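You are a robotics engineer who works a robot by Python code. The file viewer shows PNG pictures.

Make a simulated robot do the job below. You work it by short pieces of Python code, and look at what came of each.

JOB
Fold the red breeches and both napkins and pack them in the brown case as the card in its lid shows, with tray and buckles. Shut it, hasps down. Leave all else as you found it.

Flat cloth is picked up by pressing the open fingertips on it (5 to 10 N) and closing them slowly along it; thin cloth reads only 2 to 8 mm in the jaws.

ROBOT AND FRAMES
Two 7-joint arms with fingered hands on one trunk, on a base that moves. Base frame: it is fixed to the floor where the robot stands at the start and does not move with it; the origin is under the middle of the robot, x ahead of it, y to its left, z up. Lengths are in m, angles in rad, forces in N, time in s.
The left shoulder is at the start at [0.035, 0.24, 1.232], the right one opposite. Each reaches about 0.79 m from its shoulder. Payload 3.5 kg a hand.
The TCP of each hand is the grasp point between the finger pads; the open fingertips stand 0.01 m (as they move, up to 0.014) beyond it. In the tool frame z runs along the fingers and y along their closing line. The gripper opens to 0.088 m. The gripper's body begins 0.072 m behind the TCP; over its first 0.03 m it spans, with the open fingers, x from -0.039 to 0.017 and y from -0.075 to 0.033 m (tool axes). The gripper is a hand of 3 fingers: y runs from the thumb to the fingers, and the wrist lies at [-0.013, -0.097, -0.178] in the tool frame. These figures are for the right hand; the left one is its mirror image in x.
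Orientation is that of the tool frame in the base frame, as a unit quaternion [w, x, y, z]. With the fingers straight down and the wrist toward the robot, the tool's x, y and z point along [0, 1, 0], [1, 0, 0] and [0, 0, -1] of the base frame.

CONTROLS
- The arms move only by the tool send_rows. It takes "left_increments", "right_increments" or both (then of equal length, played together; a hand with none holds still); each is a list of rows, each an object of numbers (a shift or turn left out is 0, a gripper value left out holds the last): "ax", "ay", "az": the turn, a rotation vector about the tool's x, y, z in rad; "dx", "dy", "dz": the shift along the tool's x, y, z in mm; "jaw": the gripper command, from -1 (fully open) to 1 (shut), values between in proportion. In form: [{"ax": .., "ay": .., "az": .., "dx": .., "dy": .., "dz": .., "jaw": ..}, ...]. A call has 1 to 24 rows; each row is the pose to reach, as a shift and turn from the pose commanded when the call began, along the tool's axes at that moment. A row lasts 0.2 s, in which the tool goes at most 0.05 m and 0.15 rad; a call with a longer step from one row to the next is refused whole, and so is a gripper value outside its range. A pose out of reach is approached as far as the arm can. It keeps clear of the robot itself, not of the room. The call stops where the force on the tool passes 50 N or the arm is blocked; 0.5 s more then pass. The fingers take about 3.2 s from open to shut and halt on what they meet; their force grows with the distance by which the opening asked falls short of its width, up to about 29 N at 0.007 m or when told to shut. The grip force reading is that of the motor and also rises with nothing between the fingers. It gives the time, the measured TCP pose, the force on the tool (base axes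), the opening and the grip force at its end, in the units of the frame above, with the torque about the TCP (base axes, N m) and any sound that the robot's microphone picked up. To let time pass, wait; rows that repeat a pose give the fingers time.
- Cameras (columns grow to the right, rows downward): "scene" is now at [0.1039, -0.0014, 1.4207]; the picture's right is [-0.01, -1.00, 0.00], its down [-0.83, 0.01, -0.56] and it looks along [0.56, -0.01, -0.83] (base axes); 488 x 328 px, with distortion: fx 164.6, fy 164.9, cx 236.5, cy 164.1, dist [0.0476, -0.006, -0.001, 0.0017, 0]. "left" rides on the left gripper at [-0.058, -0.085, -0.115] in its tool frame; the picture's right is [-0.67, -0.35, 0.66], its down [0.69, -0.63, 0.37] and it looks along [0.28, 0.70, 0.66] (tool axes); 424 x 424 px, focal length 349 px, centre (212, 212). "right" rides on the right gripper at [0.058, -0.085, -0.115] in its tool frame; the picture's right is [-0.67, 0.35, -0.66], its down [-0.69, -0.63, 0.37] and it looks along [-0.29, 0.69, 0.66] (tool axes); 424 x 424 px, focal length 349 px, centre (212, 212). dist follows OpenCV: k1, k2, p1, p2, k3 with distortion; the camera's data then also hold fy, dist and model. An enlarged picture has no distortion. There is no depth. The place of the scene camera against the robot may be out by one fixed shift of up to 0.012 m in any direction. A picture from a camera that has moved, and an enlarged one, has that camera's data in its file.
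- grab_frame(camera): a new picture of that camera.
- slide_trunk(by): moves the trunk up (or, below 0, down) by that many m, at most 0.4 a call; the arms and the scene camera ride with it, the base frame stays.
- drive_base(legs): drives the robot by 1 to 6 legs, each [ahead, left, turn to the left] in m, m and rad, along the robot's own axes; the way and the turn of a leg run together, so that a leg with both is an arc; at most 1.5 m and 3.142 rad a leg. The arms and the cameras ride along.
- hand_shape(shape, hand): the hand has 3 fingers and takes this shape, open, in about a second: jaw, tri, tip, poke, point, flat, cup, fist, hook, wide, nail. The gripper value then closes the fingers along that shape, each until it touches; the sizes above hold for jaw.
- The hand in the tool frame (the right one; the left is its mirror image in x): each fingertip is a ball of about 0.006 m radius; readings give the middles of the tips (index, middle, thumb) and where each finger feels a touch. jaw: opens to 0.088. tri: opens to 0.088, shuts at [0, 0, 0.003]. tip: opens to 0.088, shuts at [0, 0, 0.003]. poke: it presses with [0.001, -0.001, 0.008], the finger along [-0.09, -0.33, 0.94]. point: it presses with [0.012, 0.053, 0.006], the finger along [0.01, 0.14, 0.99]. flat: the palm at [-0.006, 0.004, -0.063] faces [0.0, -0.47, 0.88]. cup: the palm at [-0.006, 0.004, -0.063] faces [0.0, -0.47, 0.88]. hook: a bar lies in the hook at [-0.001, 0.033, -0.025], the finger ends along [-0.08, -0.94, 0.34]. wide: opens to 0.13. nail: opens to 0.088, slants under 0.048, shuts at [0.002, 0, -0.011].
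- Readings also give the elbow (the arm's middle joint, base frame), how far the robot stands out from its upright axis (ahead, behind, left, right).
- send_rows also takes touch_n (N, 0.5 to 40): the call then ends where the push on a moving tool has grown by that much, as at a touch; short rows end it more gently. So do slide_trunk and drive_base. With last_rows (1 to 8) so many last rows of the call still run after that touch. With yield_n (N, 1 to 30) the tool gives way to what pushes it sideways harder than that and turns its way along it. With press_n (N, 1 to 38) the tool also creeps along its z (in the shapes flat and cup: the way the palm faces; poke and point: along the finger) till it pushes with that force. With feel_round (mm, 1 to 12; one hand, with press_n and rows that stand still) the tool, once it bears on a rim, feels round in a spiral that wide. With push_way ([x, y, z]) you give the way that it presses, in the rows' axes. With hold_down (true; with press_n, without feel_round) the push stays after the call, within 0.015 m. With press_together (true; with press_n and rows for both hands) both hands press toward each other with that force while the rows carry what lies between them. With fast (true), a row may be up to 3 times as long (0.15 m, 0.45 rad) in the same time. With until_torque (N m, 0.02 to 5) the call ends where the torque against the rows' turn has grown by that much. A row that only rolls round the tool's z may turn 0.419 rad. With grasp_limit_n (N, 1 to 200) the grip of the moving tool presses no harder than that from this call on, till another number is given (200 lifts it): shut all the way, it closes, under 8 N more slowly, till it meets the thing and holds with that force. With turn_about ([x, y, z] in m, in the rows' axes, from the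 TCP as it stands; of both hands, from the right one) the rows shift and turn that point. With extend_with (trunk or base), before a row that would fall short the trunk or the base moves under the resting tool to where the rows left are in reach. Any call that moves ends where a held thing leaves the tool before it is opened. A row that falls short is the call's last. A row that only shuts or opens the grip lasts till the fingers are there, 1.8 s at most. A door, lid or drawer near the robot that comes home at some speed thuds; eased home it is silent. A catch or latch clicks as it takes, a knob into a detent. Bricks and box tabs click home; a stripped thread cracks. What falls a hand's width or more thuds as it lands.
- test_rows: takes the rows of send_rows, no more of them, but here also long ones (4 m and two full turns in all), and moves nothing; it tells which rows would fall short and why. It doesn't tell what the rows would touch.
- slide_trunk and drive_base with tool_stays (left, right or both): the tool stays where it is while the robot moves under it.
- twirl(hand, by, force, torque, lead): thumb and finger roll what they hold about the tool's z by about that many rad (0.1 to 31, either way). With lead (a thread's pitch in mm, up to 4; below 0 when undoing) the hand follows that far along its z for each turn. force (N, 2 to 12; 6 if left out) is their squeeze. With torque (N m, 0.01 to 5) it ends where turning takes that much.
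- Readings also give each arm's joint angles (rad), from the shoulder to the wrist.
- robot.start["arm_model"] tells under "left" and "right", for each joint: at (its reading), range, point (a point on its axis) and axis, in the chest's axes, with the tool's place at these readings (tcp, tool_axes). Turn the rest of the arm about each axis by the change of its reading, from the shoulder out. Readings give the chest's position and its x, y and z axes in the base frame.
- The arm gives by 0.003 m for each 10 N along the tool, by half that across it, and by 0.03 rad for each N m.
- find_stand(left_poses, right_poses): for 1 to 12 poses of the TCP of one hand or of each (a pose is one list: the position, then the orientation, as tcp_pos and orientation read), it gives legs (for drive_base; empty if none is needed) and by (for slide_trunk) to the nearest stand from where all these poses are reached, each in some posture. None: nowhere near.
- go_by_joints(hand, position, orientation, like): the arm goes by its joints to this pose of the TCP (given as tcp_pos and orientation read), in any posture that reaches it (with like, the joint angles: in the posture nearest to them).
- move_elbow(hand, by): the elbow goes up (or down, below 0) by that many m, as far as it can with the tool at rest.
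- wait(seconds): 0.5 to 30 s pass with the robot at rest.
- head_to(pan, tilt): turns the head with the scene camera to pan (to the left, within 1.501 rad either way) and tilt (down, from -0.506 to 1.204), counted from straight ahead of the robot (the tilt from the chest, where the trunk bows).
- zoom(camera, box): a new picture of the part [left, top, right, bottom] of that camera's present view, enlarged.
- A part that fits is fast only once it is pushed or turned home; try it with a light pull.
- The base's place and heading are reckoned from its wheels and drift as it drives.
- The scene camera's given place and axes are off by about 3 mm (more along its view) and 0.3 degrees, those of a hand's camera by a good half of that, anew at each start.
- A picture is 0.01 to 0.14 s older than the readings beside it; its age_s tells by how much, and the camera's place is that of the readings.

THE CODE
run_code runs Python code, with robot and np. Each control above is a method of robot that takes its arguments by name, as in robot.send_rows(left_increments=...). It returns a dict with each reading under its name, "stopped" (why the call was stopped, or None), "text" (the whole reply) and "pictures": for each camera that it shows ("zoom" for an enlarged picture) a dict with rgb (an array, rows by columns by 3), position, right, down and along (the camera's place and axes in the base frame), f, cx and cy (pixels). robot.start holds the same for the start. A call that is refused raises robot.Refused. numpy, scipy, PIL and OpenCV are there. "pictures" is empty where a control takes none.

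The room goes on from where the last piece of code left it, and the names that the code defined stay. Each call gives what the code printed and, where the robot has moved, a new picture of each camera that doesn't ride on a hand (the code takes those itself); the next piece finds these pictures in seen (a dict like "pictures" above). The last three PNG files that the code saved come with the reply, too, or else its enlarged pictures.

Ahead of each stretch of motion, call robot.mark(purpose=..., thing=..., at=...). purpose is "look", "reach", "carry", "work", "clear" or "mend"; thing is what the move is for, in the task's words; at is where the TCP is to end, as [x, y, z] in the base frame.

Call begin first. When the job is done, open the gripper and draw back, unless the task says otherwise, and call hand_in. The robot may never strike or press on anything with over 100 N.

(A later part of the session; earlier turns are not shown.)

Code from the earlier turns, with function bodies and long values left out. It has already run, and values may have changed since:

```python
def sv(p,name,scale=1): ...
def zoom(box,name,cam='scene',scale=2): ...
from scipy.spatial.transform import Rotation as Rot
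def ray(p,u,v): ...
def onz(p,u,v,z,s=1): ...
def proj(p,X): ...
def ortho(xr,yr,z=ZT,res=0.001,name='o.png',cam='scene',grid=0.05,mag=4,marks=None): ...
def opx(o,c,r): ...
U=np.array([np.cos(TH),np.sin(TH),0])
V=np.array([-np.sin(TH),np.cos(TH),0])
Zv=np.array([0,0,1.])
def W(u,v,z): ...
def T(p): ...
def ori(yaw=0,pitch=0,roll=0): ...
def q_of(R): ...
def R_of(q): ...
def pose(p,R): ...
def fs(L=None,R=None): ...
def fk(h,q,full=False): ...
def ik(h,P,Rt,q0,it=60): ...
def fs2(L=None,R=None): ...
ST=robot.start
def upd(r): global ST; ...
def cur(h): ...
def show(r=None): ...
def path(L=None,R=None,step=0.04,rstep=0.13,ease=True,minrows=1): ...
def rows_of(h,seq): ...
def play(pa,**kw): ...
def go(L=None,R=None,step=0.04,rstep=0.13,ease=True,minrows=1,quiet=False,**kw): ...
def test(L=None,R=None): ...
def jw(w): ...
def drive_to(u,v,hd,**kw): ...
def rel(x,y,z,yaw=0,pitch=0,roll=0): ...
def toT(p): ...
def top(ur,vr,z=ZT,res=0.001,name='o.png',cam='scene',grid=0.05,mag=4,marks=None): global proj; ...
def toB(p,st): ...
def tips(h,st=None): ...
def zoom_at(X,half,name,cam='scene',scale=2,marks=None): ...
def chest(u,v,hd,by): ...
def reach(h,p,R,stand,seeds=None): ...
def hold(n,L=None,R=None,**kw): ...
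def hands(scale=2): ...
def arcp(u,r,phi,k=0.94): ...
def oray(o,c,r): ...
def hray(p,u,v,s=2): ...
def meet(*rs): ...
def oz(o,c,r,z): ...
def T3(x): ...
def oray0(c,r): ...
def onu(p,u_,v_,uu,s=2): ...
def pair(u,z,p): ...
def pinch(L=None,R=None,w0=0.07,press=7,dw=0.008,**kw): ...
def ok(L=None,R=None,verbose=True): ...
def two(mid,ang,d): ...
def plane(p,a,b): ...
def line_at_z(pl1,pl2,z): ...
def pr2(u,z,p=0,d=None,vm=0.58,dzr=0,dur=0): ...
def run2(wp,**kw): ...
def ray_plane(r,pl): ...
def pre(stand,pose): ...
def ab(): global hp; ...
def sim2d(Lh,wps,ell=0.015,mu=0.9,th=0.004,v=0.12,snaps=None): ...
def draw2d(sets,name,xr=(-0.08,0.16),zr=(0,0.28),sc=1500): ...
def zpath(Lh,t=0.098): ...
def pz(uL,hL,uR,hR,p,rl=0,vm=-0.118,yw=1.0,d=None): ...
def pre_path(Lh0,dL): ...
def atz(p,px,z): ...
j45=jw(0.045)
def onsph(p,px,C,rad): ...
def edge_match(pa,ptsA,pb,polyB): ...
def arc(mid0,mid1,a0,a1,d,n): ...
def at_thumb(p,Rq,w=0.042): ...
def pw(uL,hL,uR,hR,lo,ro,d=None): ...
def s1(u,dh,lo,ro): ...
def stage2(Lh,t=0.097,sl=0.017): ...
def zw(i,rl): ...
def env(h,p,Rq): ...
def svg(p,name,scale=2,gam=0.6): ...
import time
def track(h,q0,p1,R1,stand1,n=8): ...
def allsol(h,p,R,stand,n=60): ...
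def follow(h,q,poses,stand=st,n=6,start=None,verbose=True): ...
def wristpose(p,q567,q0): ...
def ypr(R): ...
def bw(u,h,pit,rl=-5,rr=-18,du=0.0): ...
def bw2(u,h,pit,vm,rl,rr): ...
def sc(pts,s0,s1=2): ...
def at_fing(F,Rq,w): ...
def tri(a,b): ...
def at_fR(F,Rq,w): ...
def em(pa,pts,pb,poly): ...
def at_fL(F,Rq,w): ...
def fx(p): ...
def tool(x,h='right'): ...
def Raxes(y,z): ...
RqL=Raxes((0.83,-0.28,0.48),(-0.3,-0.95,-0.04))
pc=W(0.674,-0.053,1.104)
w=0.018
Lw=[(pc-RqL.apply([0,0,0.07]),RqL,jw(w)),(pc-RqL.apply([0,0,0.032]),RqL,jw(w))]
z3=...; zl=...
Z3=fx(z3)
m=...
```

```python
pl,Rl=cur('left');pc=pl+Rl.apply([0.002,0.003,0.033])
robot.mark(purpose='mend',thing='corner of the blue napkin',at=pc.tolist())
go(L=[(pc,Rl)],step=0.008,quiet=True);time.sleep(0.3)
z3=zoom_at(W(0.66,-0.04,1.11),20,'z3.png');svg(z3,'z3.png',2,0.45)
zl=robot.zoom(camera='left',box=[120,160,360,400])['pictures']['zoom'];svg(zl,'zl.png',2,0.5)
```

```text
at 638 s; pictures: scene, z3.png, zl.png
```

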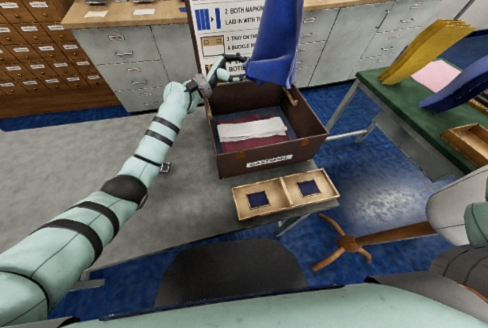

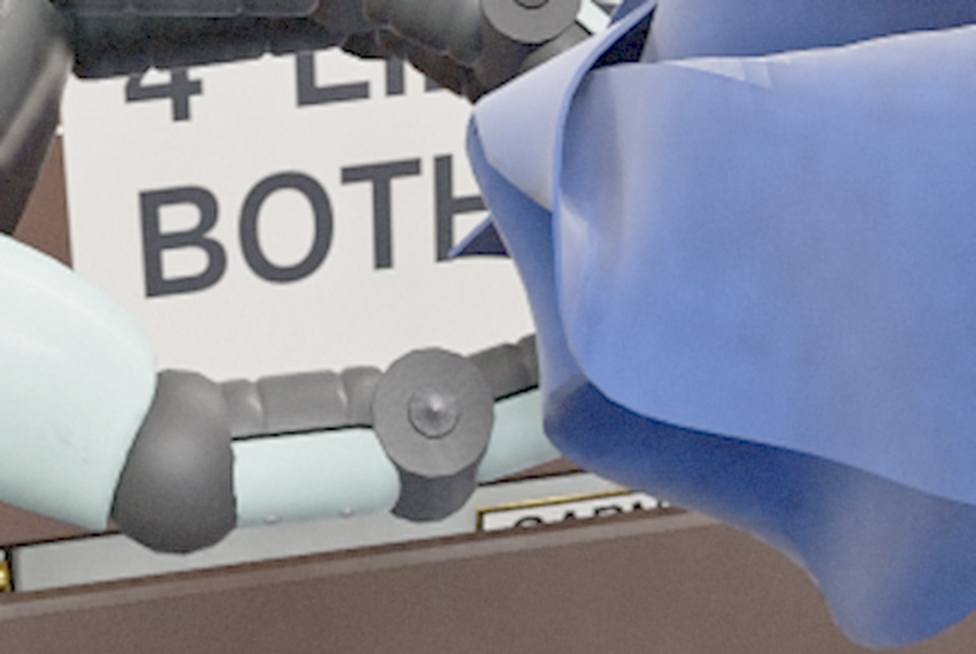

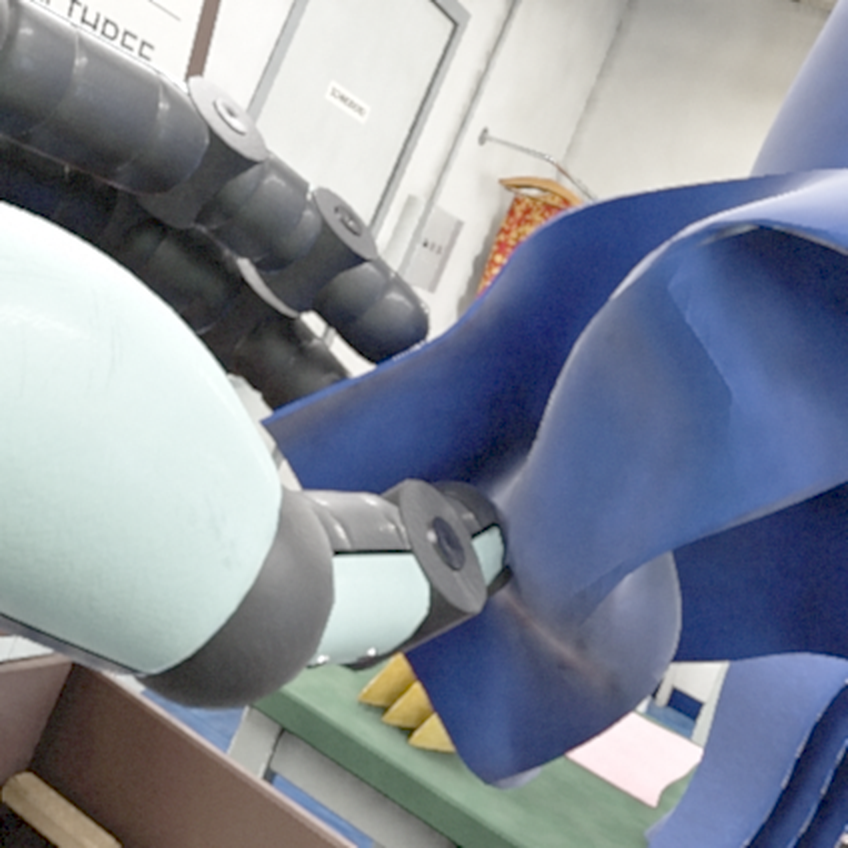

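```python
Z3=fx(z3)
m=meet(hray(zl,263,422),hray(Z3,448,257));c=tool(m[0],'left');print(m,c)
pl,Rl=cur('left');adv=float(np.clip(0.021+c[2],0,0.014));print(adv)
pc=pl+Rl.apply([0.001,0.004,adv])
robot.mark(purpose='mend',thing='corner of the blue napkin',at=pc.tolist())
go(L=[(pc,Rl)],step=0.006,quiet=True)
z3=zoom_at(W(0.66,-0.05,1.11),20,'z3.png');svg(z3,'z3.png',2,0.45)
zl=robot.zoom(camera='left',box=[120,160,360,400])['pictures']['zoom'];svg(zl,'zl.png',2,0.5)
```

```text
(array([ 0.6872, -0.0449,  1.0987]), [0.0004, 0.0004]) [ 0.008   0.0033 -0.0125]
0.0085
at 639 s; pictures: scene, z3.png, zl.png
```

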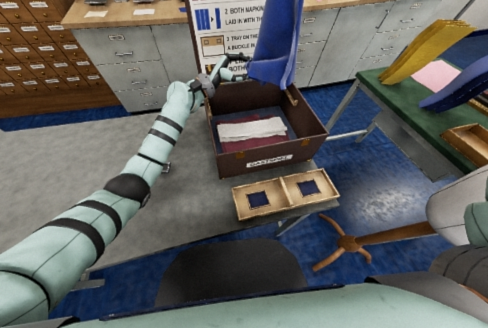

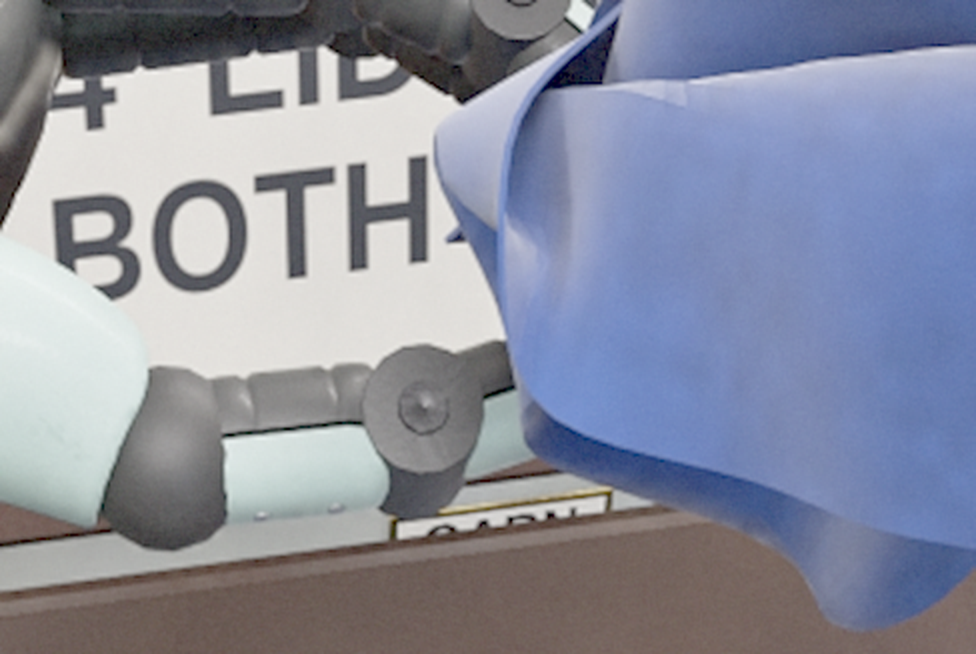

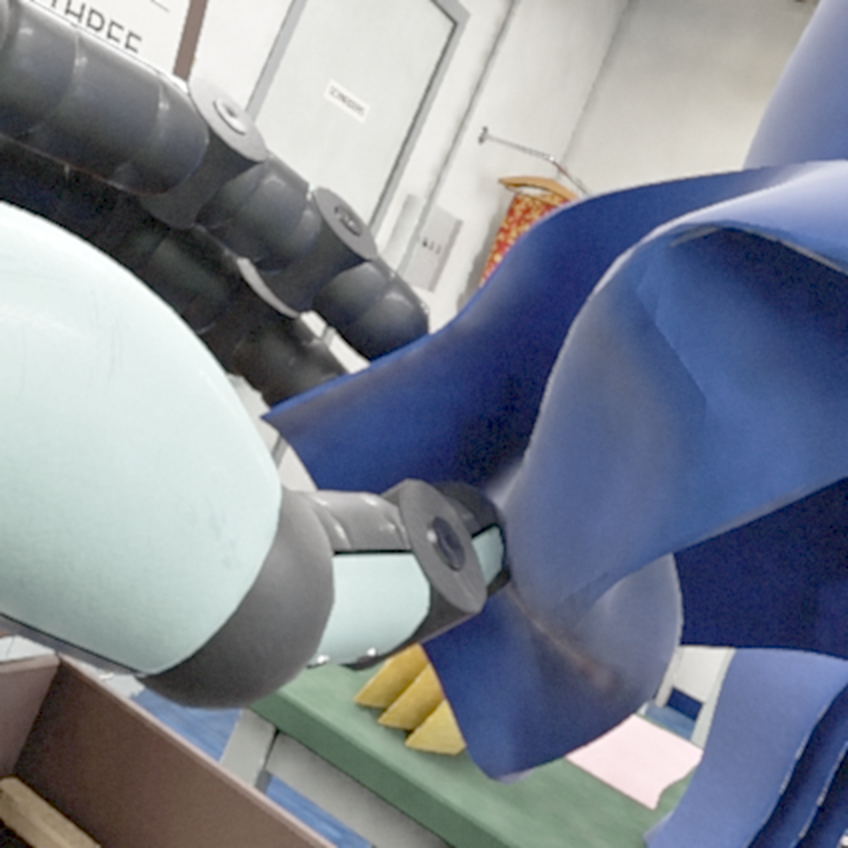

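```python
import inspect
show()
ab()
```

```text
t 638.8 stopped: None
  left T [ 0.678  -0.0642  1.1036] ypr [-102.9   84.9  -61.5] F [-0.9, 0.1, -4.4] w 0.0189 g 0.0 elb [0.42 0.29 0.99] q [ 0.94  0.13 -0.3   1.19  2.17 -0.74 -0.04]
  right T [ 0.6304 -0.0917  1.36  ] ypr [ 80.   -0.1 -35.9] F [1.7, 2.0, -3.5] w 0.0 g 29.1 elb [ 0.36 -0.31  1.31] q [ 1.88  0.98 -0.72  1.36  2.26 -1.77 -0.22]
  base [0.1014 0.0973] -6.4 chest [0.1089 0.0946 1.1766] bow 0.113 trunk [-0.253, 0.202] out [0.64, 0.26, 0.3, 0.45]
  > left joints allow a turn about the tool's z of: [0.698, -2.269]
  > stops so far: 2, the hardest at 87 N
at 639 s; pictures: ab.png
```

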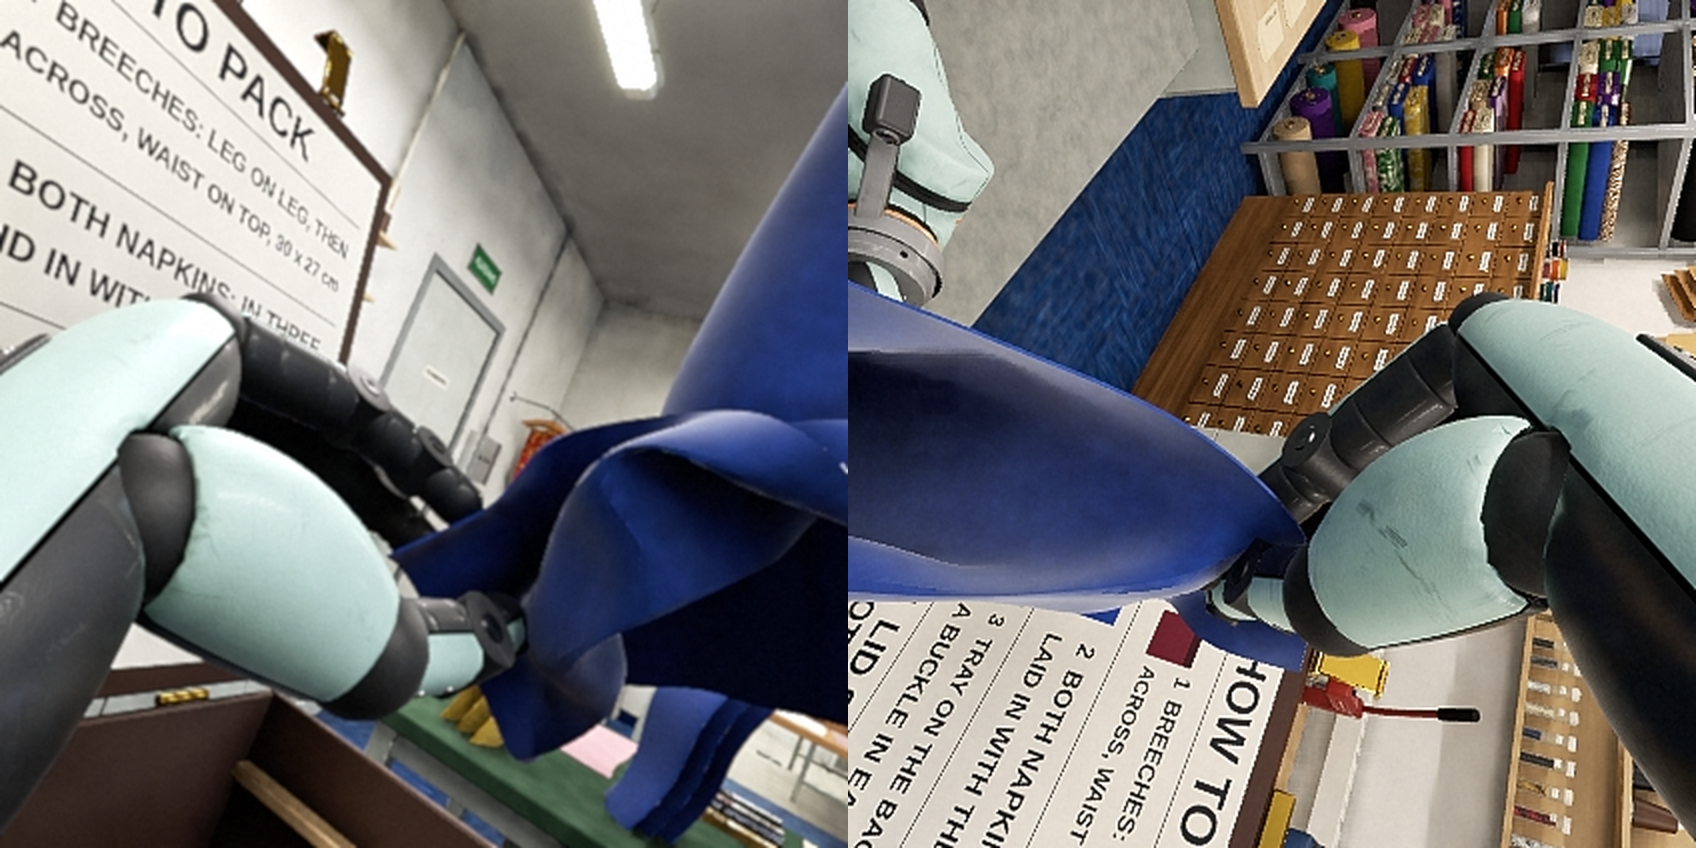

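```python
p=zoom_at(W(0.65,-0.07,1.2),60,'z1.png')
print(np.round(RqL,3))
import time
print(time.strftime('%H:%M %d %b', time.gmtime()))
```

```text
Traceback (most recent call last):
  File "code284", line 2, in <module>
    print(np.round(RqL,3))
          ~~~~~~~~^^^^^^^
TypeError: Argument 'other' has incorrect type (expected scipy.spatial.transform._rotation.Rotation, got float)
at 639 s; pictures: z1.png
```

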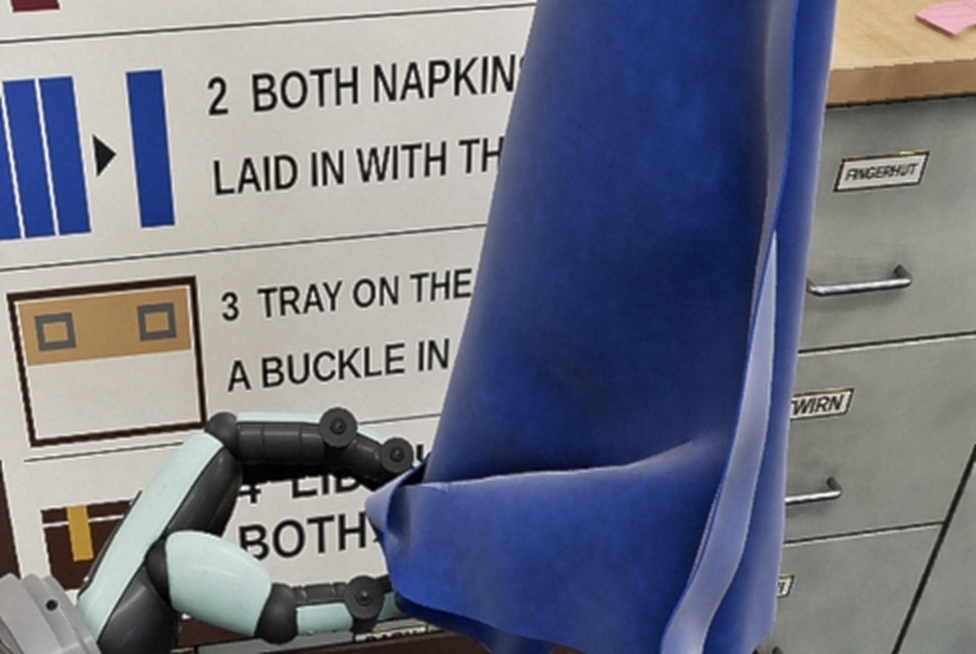

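```python
print(np.round(RqL.as_matrix(),3))
p=zoom_at(W(0.65,-0.07,1.15),80,'z1.png')
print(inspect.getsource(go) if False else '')
f=robot.grab_frame(camera='scene')
svg(f['pictures']['scene'],'s.png',3,0.8)
```

```text
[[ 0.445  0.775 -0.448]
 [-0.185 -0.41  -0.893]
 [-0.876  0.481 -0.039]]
at 639 s; pictures: z1.png, s.png
```

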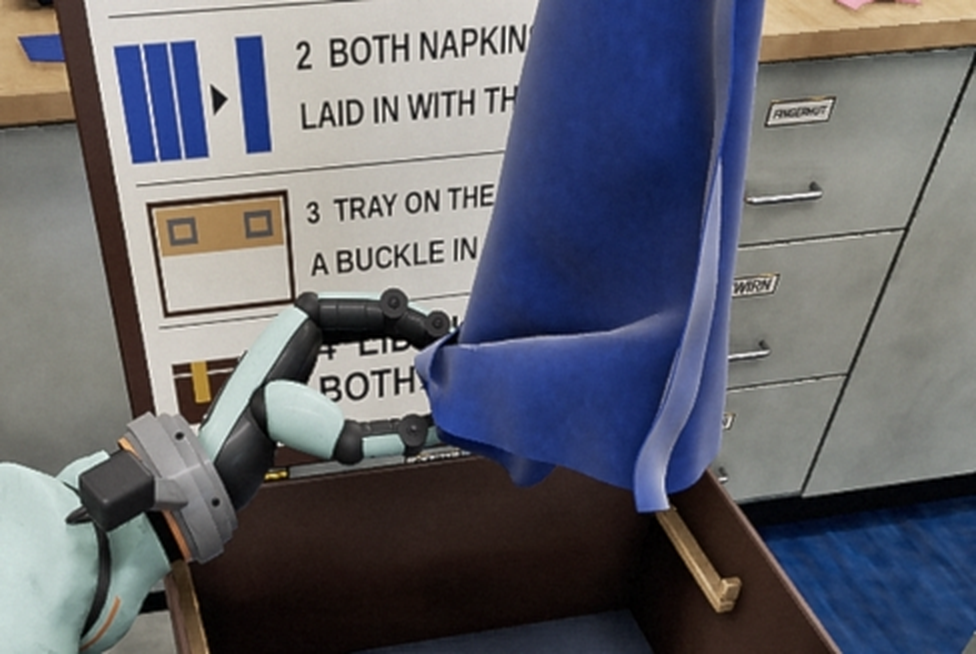

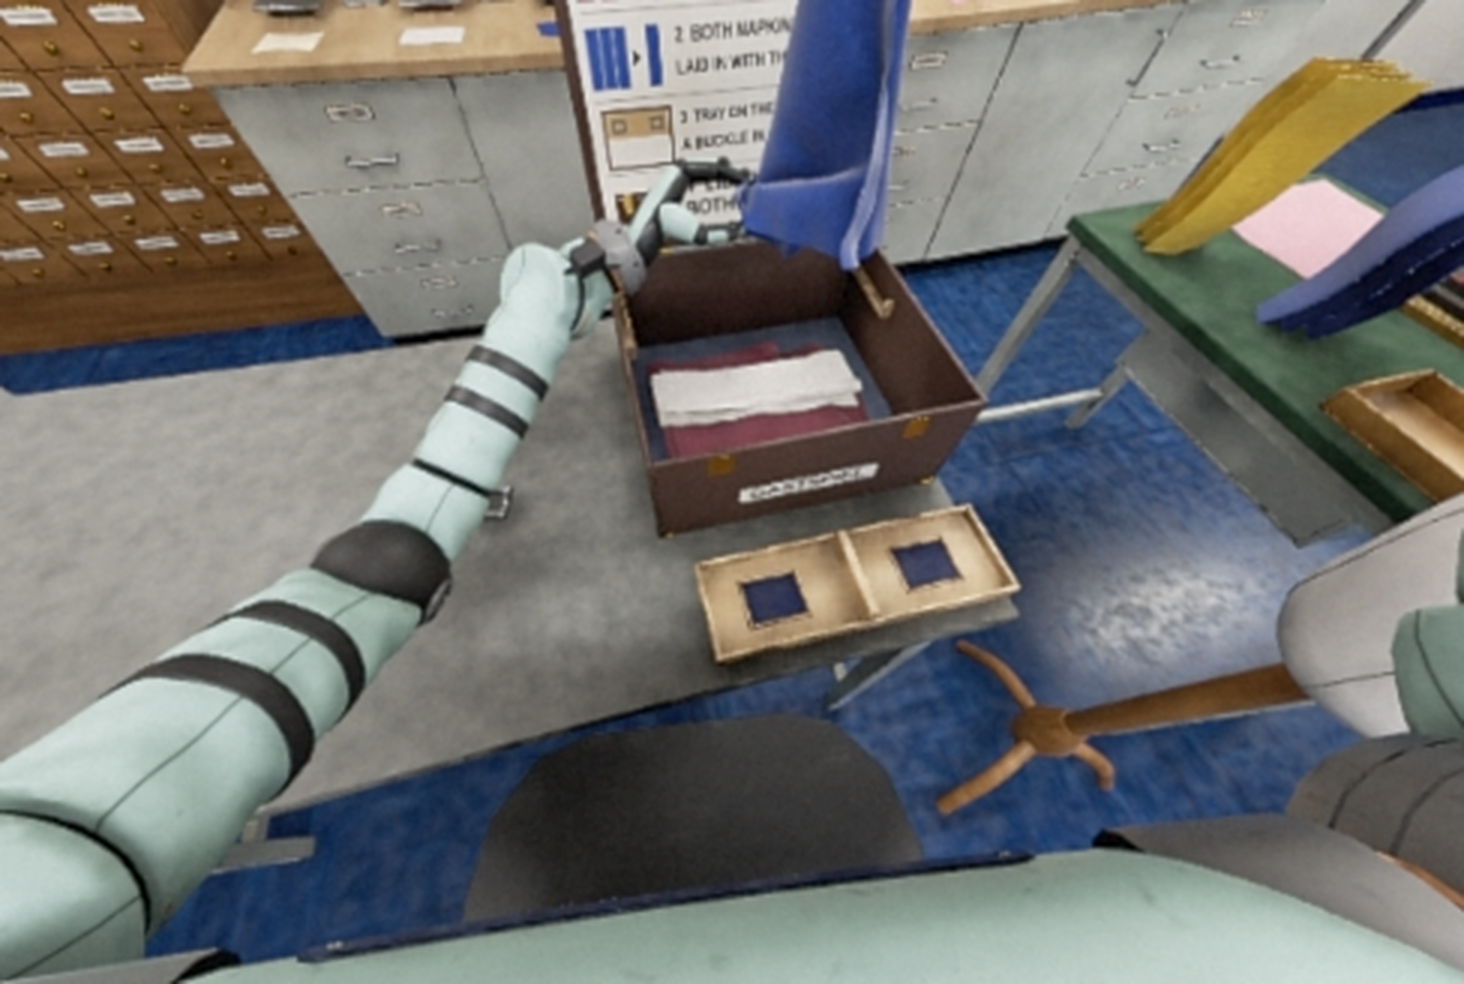

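```python
pL,RL=cur('left')[:2]
robot.mark(purpose='mend',thing='blue napkin',at=[float(x) for x in pL])
r=hold(2,L=1.0)
show(r)
ab()
```

```text
t 640.9 stopped: None
  left T [ 0.6779 -0.0639  1.1034] ypr [-102.9   84.9  -61.5] F [-1.0, 0.1, -4.3] w 0.0 g 28.5 elb [0.42 0.29 0.99] q [ 0.94  0.14 -0.3   1.19  2.17 -0.74 -0.04]
  right T [ 0.6303 -0.0915  1.36  ] ypr [ 80.   -0.1 -35.9] F [1.7, 2.0, -3.5] w 0.0 g 28.9 elb [ 0.36 -0.31  1.31] q [ 1.88  0.98 -0.72  1.36  2.26 -1.77 -0.22]
  base [0.1014 0.0974] -6.4 chest [0.1089 0.0948 1.1766] bow 0.113 trunk [-0.253, 0.202] out [0.64, 0.26, 0.3, 0.45]
  > left_mean force: [-0.93, 0.15, -4.35]
  > right_mean force: [1.73, 2.01, -3.51]
  > left joints allow a turn about the tool's z of: [0.698, -2.269]
  > stops so far: 2, the hardest at 87 N
t 640.9 stopped: None
  left T [ 0.6779 -0.0639  1.1034] ypr [-102.9   84.9  -61.5] F [-1.0, 0.1, -4.3] w 0.0 g 28.5 elb [0.42 0.29 0.99] q [ 0.94  0.14 -0.3   1.19  2.17 -0.74 -0.04]
  right T [ 0.6303 -0.0915  1.36  ] ypr [ 80.   -0.1 -35.9] F [1.7, 2.0, -3.5] w 0.0 g 28.9 elb [ 0.36 -0.31  1.31] q [ 1.88  0.98 -0.72  1.36  2.26 -1.77 -0.22]
  base [0.1014 0.0974] -6.4 chest [0.1089 0.0948 1.1766] bow 0.113 trunk [-0.253, 0.202] out [0.64, 0.26, 0.3, 0.45]
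  > left_mean force: [-0.93, 0.15, -4.35]
  > right_mean force: [1.73, 2.01, -3.51]
  > left joints allow a turn about the tool's z of: [0.698, -2.269]
  > stops so far: 2, the hardest at 87 N
at 642 s; pictures: scene, ab.png
```

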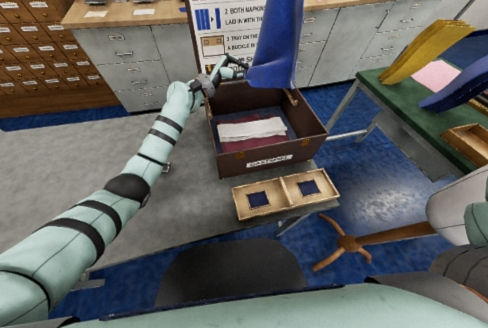

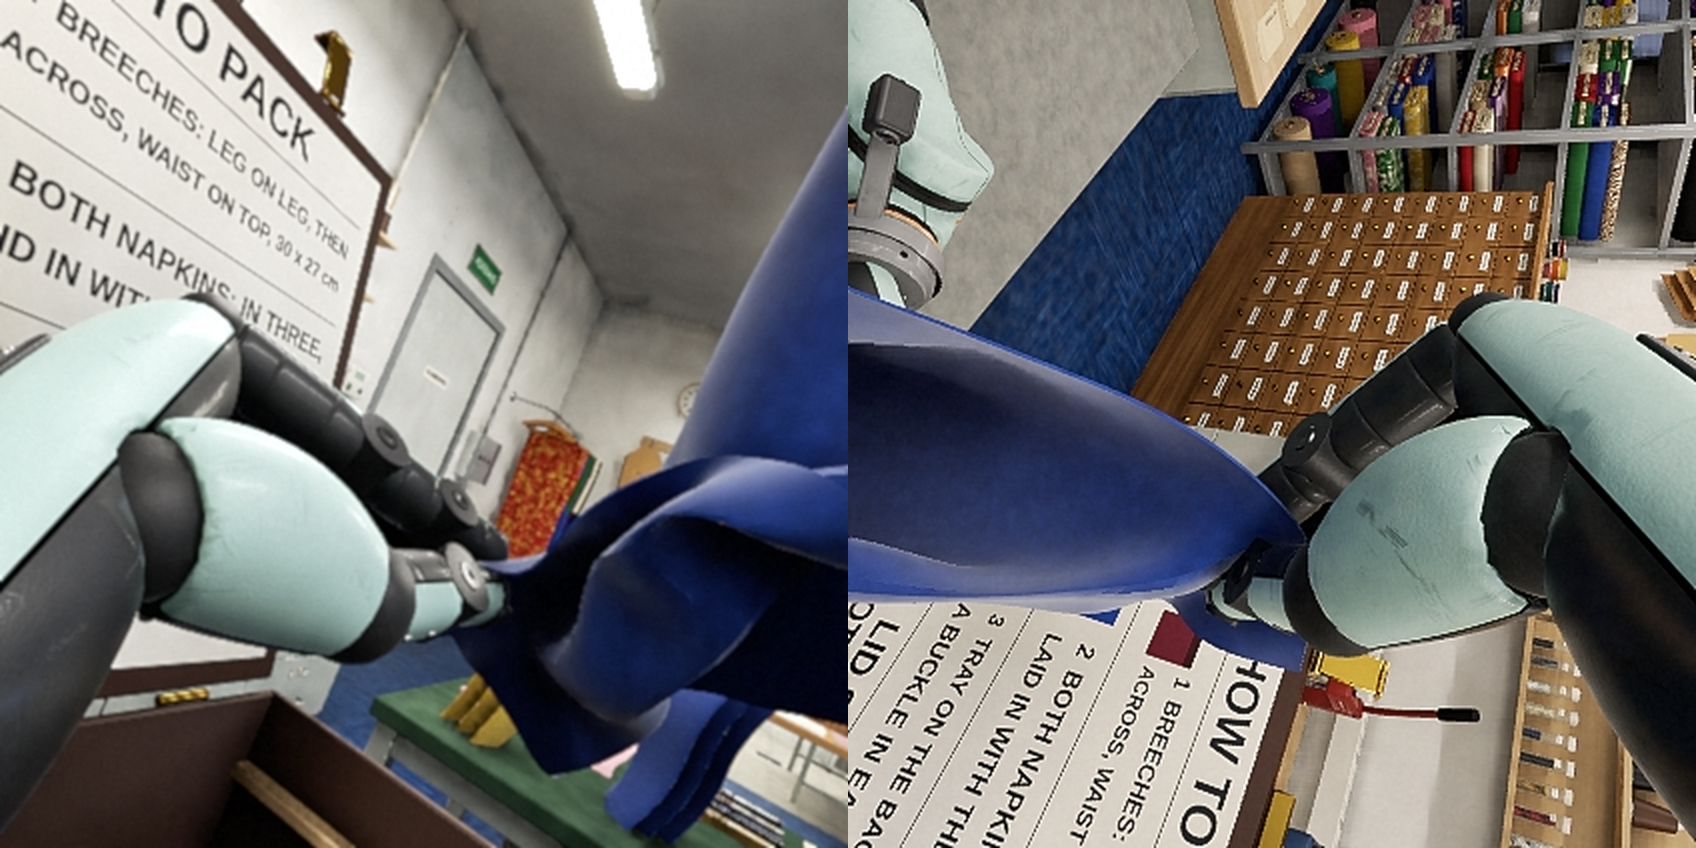

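```python
tg=W(0.66,0.035,1.09)
print(ok(L=[(tg,RqL)]))
robot.mark(purpose='mend',thing='blue napkin',at=[float(x) for x in tg])
r=go(L=[(tg,RqL)],step=0.02,touch_n=8)
ab()
p=zoom_at(W(0.65,-0.04,1.18),80,'z1.png')
```

```text
True
t 647.2 stopped: None
  left T [0.6598 0.0357 1.0903] ypr [-103.    84.8  -61.1] F [-0.1, -0.8, -4.5] w 0.0 g 29.2 elb [0.39 0.36 0.96] q [ 0.75  0.32 -0.25  1.44  2.24 -0.84  0.06]
  right T [ 0.6303 -0.0909  1.3601] ypr [ 80.   -0.1 -35.9] F [1.7, 2.0, -3.5] w 0.0 g 29.1 elb [ 0.36 -0.31  1.31] q [ 1.88  0.98 -0.72  1.36  2.26 -1.77 -0.23]
  base [0.1014 0.0973] -6.4 chest [0.1087 0.0954 1.1765] bow 0.112 trunk [-0.253, 0.202] out [0.61, 0.26, 0.37, 0.45]
  > left joints allow a turn about the tool's z of: [1.047, -2.443]
  > stops so far: 2, the hardest at 87 N
at 648 s; pictures: scene, ab.png, z1.png
```

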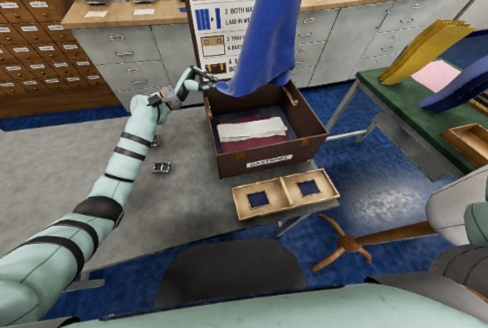

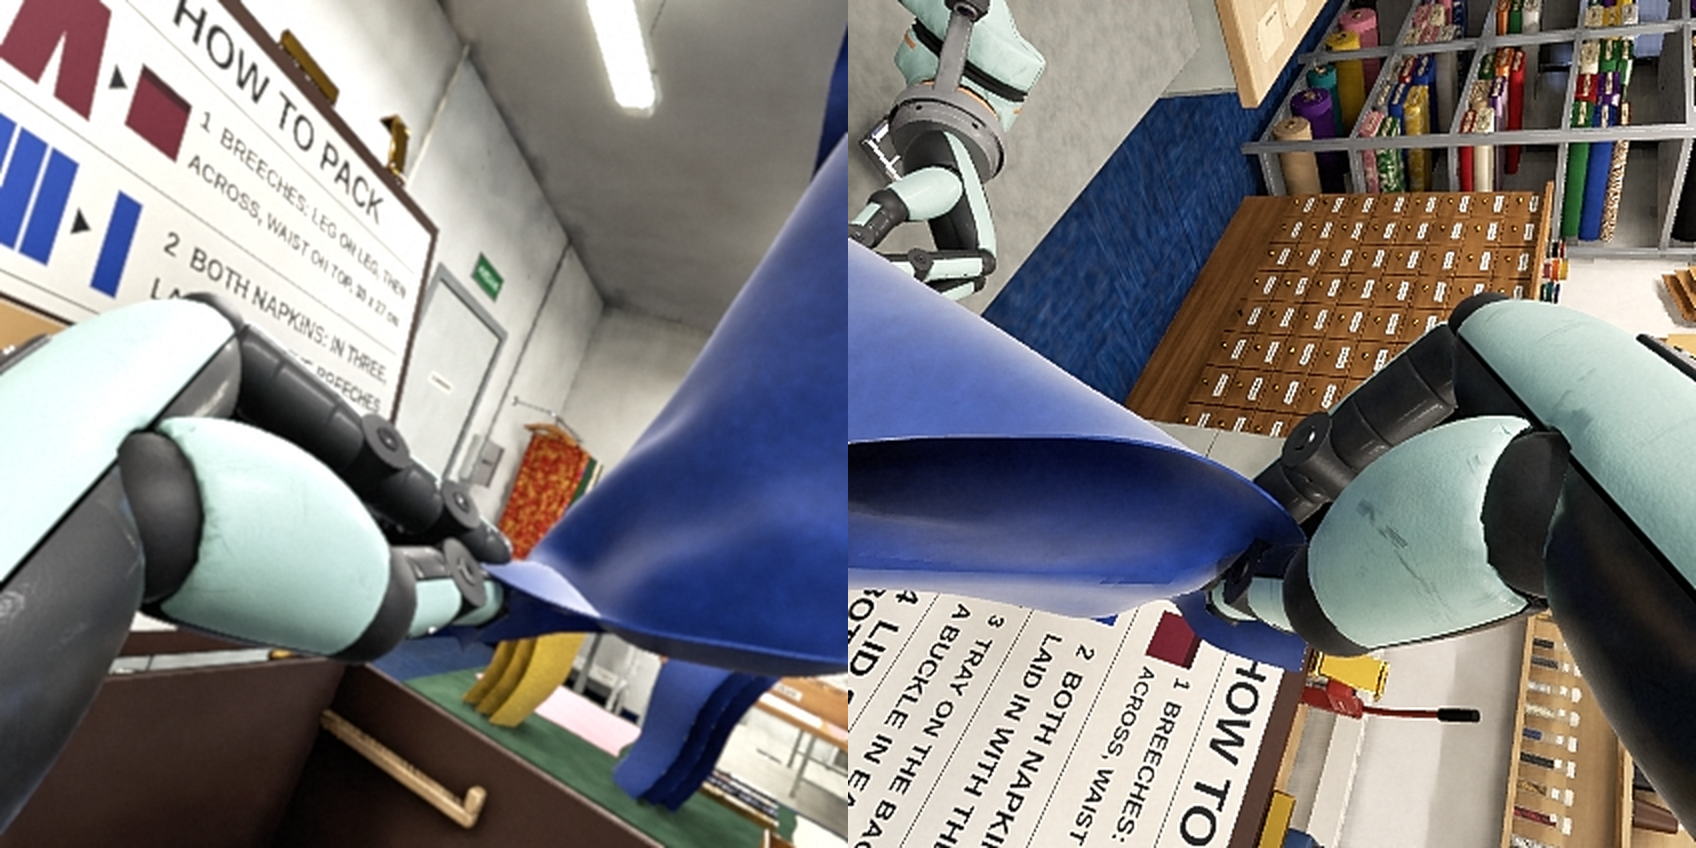

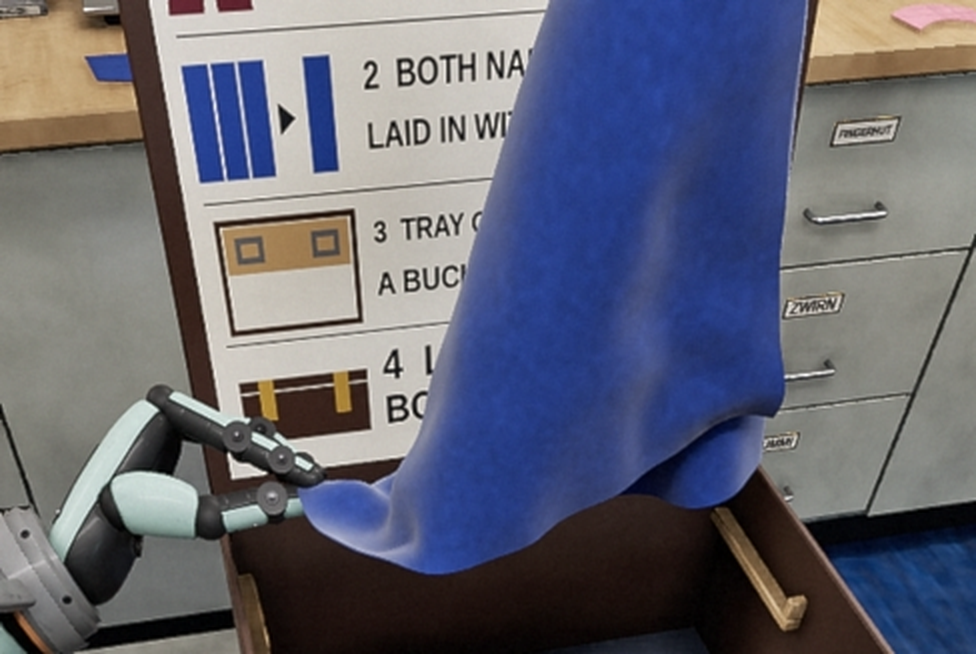

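```python
tg=W(0.65,0.10,1.075)
print(np.linalg.norm(tg-cur('right')[0]), ok(L=[(tg,RqL)]))
robot.mark(purpose='mend',thing='blue napkin',at=[float(x) for x in tg])
r=go(L=[(tg,RqL)],step=0.012,touch_n=6)
print(np.linalg.norm(cur('left')[0]-cur('right')[0]))
ab()
p=zoom_at(W(0.65,-0.0,1.18),80,'z1.png')
```

```text
0.3436911456683494 True
t 651.5 stopped: None
  left T [0.6503 0.0985 1.0746] ypr [-103.8   85.9  -61. ] F [-1.1, -0.7, -3.2] w 0.0 g 29.2 elb [0.37 0.4  0.95] q [ 0.64  0.4  -0.16  1.5   2.36 -0.96  0.06]
  right T [ 0.6305 -0.0907  1.36  ] ypr [ 80.   -0.1 -35.9] F [1.8, 2.2, -3.8] w 0.0 g 29.4 elb [ 0.36 -0.31  1.31] q [ 1.88  0.98 -0.72  1.36  2.26 -1.77 -0.23]
  base [0.1014 0.0974] -6.4 chest [0.1087 0.0956 1.1766] bow 0.112 trunk [-0.253, 0.202] out [0.6, 0.26, 0.4, 0.45]
  > left joints allow a turn about the tool's z of: [1.222, -2.443]
  > stops so far: 2, the hardest at 87 N
0.3430045626518692
at 652 s; pictures: scene, ab.png, z1.png
```

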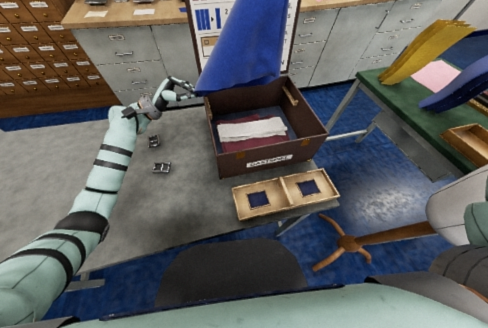

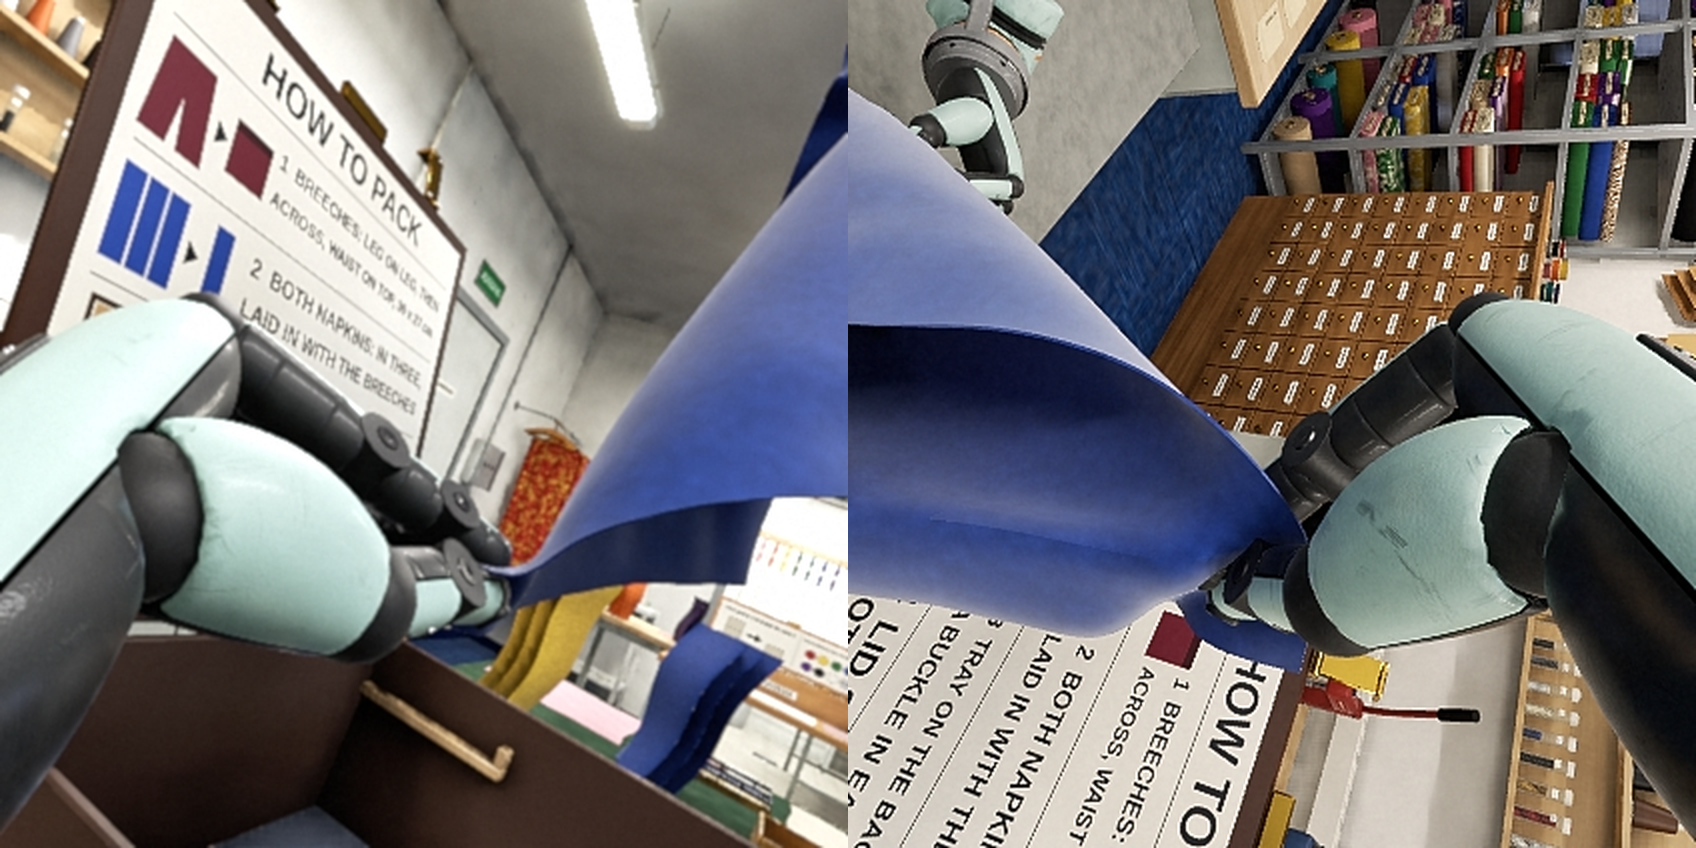

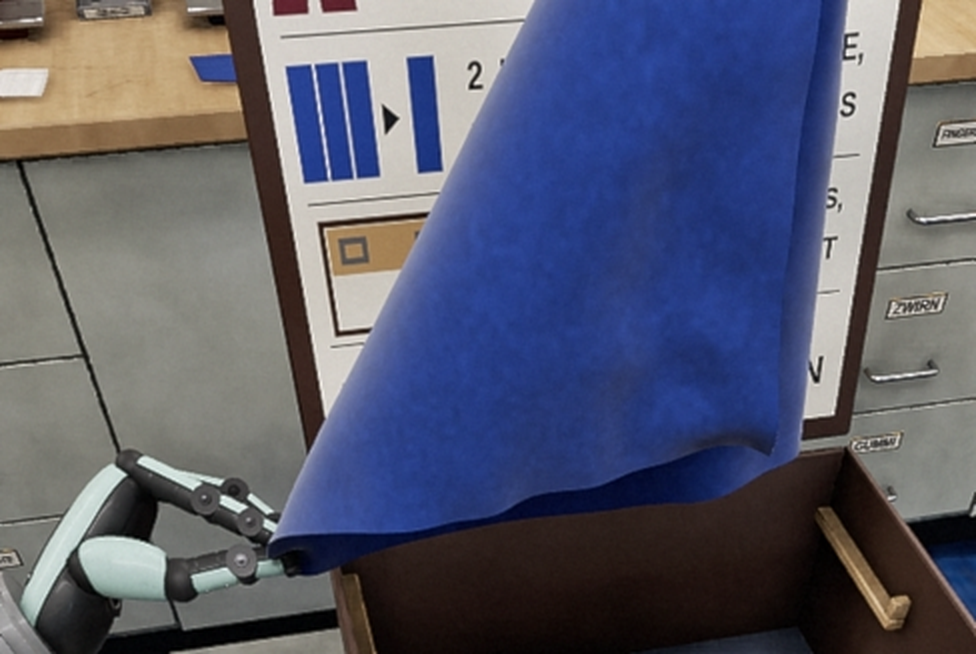

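```python
pL=cur('left')[0]
wl=W(0.62,0.15,1.11); RwL=ori(0,0,-75)
Rp=[(W(0.63,-0.10,1.355),ori(40,0,-36)),(W(0.63,-0.11,1.35),ori(-5,0,-36))]
print(ok(L=[(wl,RwL)]), ok(R=Rp))
print(follow('right',np.array([1.88,0.98,-0.72,1.36,2.26,-1.77,-0.23]),Rp,stand=(0.1013,0.0977,-6.4,-0.057)))
```

```text
True True
[ 0.63  -0.1    1.355] [ 2.09  0.98 -1.04  1.46  1.97 -1.87  0.54] err 0.0000 elb [ 0.35 -0.29  1.35]
[ 0.63 -0.11  1.35] [ 2.35  0.74 -1.49  1.17  2.16 -2.29  1.33] err 0.0001 elb [ 0.36 -0.2   1.4 ]
[ 2.34860883  0.74109163 -1.48733393  1.16719171  2.15634243 -2.28617105
  1.32912191]
at 652 s; pictures: scene
```

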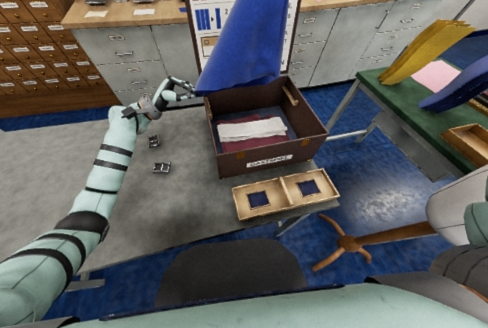

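```python
robot.mark(purpose='mend',thing='blue napkin',at=[float(x) for x in wl])
r=hold(1,L=j45,quiet=True) if False else hold(1,L=j45)
Rp=[(W(0.63,-0.10,1.35),ori(40,0,-36)),(W(0.63,-0.11,1.335),ori(-5,0,-36))]
r=go(L=[(W(0.635,0.135,1.09),ori(0,20,-80)),(wl,RwL)] if False else [(wl,RwL)],R=Rp,step=0.03,rstep=0.12)
ab()
p=zoom_at(W(0.62,-0.03,1.14),85,'z1.png')
```

```text
t 653.1 stopped: None
  left T [0.6504 0.0986 1.0745] ypr [-103.8   85.9  -61. ] F [-1.0, -0.5, -3.7] w 0.0454 g 0.2 elb [0.37 0.4  0.95] q [ 0.64  0.4  -0.16  1.5   2.36 -0.96  0.06]
  right T [ 0.6304 -0.0908  1.3601] ypr [ 80.   -0.1 -35.9] F [1.8, 1.9, -3.5] w 0.0 g 28.4 elb [ 0.36 -0.31  1.31] q [ 1.88  0.98 -0.72  1.35  2.26 -1.77 -0.23]
  base [0.1014 0.0973] -6.4 chest [0.1087 0.0956 1.1766] bow 0.112 trunk [-0.253, 0.202] out [0.61, 0.26, 0.4, 0.45]
  > left_mean force: [-1.05, -0.6, -3.53]
  > right_mean force: [1.77, 2.02, -3.62]
  > left joints allow a turn about the tool's z of: [1.222, -2.443]
  > stops so far: 2, the hardest at 87 N
Traceback (most recent call last):
  File "code290", line 4, in <module>
    r=go(L=[(W(0.635,0.135,1.09),ori(0,20,-80)),(wl,RwL)] if False else [(wl,RwL)],R=Rp,step=0.03,rstep=0.12)
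  File "code12", line 60, in go
    r=play(path(L,R,step,rstep,ease,minrows),**kw)
           ~~~~^^^^^^^^^^^^^^^^^^^^^^^^^^^^^
  File "code12", line 38, in path
    pp=PchipInterpolator(s,P)(ss) if len(s)>2 else P[0]+np.outer(ss/s[-1],P[1]-P[0]);rr=Slerp(s,Rs)(ss)
       ~~~~~~~~~~~~~~~~~^^^^^
ValueError: The length of `y` along `axis`=0 doesn't match the length of `x`
at 653 s; pictures: scene
```

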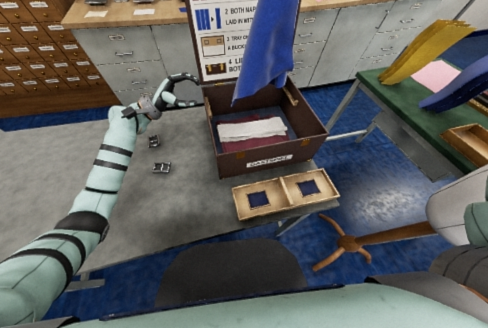

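```python
from scipy.spatial.transform import Slerp, Rotation as Rot
def mid(Ra,Rb,t=0.5): return Slerp([0,1],Rot.concatenate([Ra,Rb]))([t])[0]
Lp=[(W(0.635,0.13,1.095),mid(RqL,RwL)),(wl,RwL)]
robot.mark(purpose='mend',thing='blue napkin',at=[float(x) for x in wl])
r=go(L=Lp,R=Rp,step=0.03,rstep=0.12)
ab()
p=zoom_at(W(0.62,-0.03,1.14),85,'z1.png')
```

```text
t 656.7 stopped: None
  left T [0.6201 0.1519 1.1095] ypr [ -0.5   0.5 -75.2] F [-0.9, -0.9, -3.9] w 0.0454 g 0.0 elb [0.36 0.55 1.07] q [ 0.67  1.08 -0.45  2.12  1.18 -0.6   1.83]
  right T [ 0.6298 -0.109   1.3352] ypr [ -5.    0.3 -36.1] F [0.9, 0.9, -1.3] w 0.0 g 28.8 elb [ 0.35 -0.21  1.4 ] q [ 2.33  0.77 -1.5   1.26  2.16 -2.27  1.38]
  base [0.1014 0.0974] -6.4 chest [0.1081 0.0968 1.1773] bow 0.111 trunk [-0.253, 0.202] out [0.58, 0.26, 0.56, 0.35]
  > left joints allow a turn about the tool's z of: [6.283, -1.92]
  > right joints allow a turn about the tool's z of: [1.222, -1.222]
  > stops so far: 2, the hardest at 87 N
at 659 s; pictures: scene, ab.png, z1.png
```

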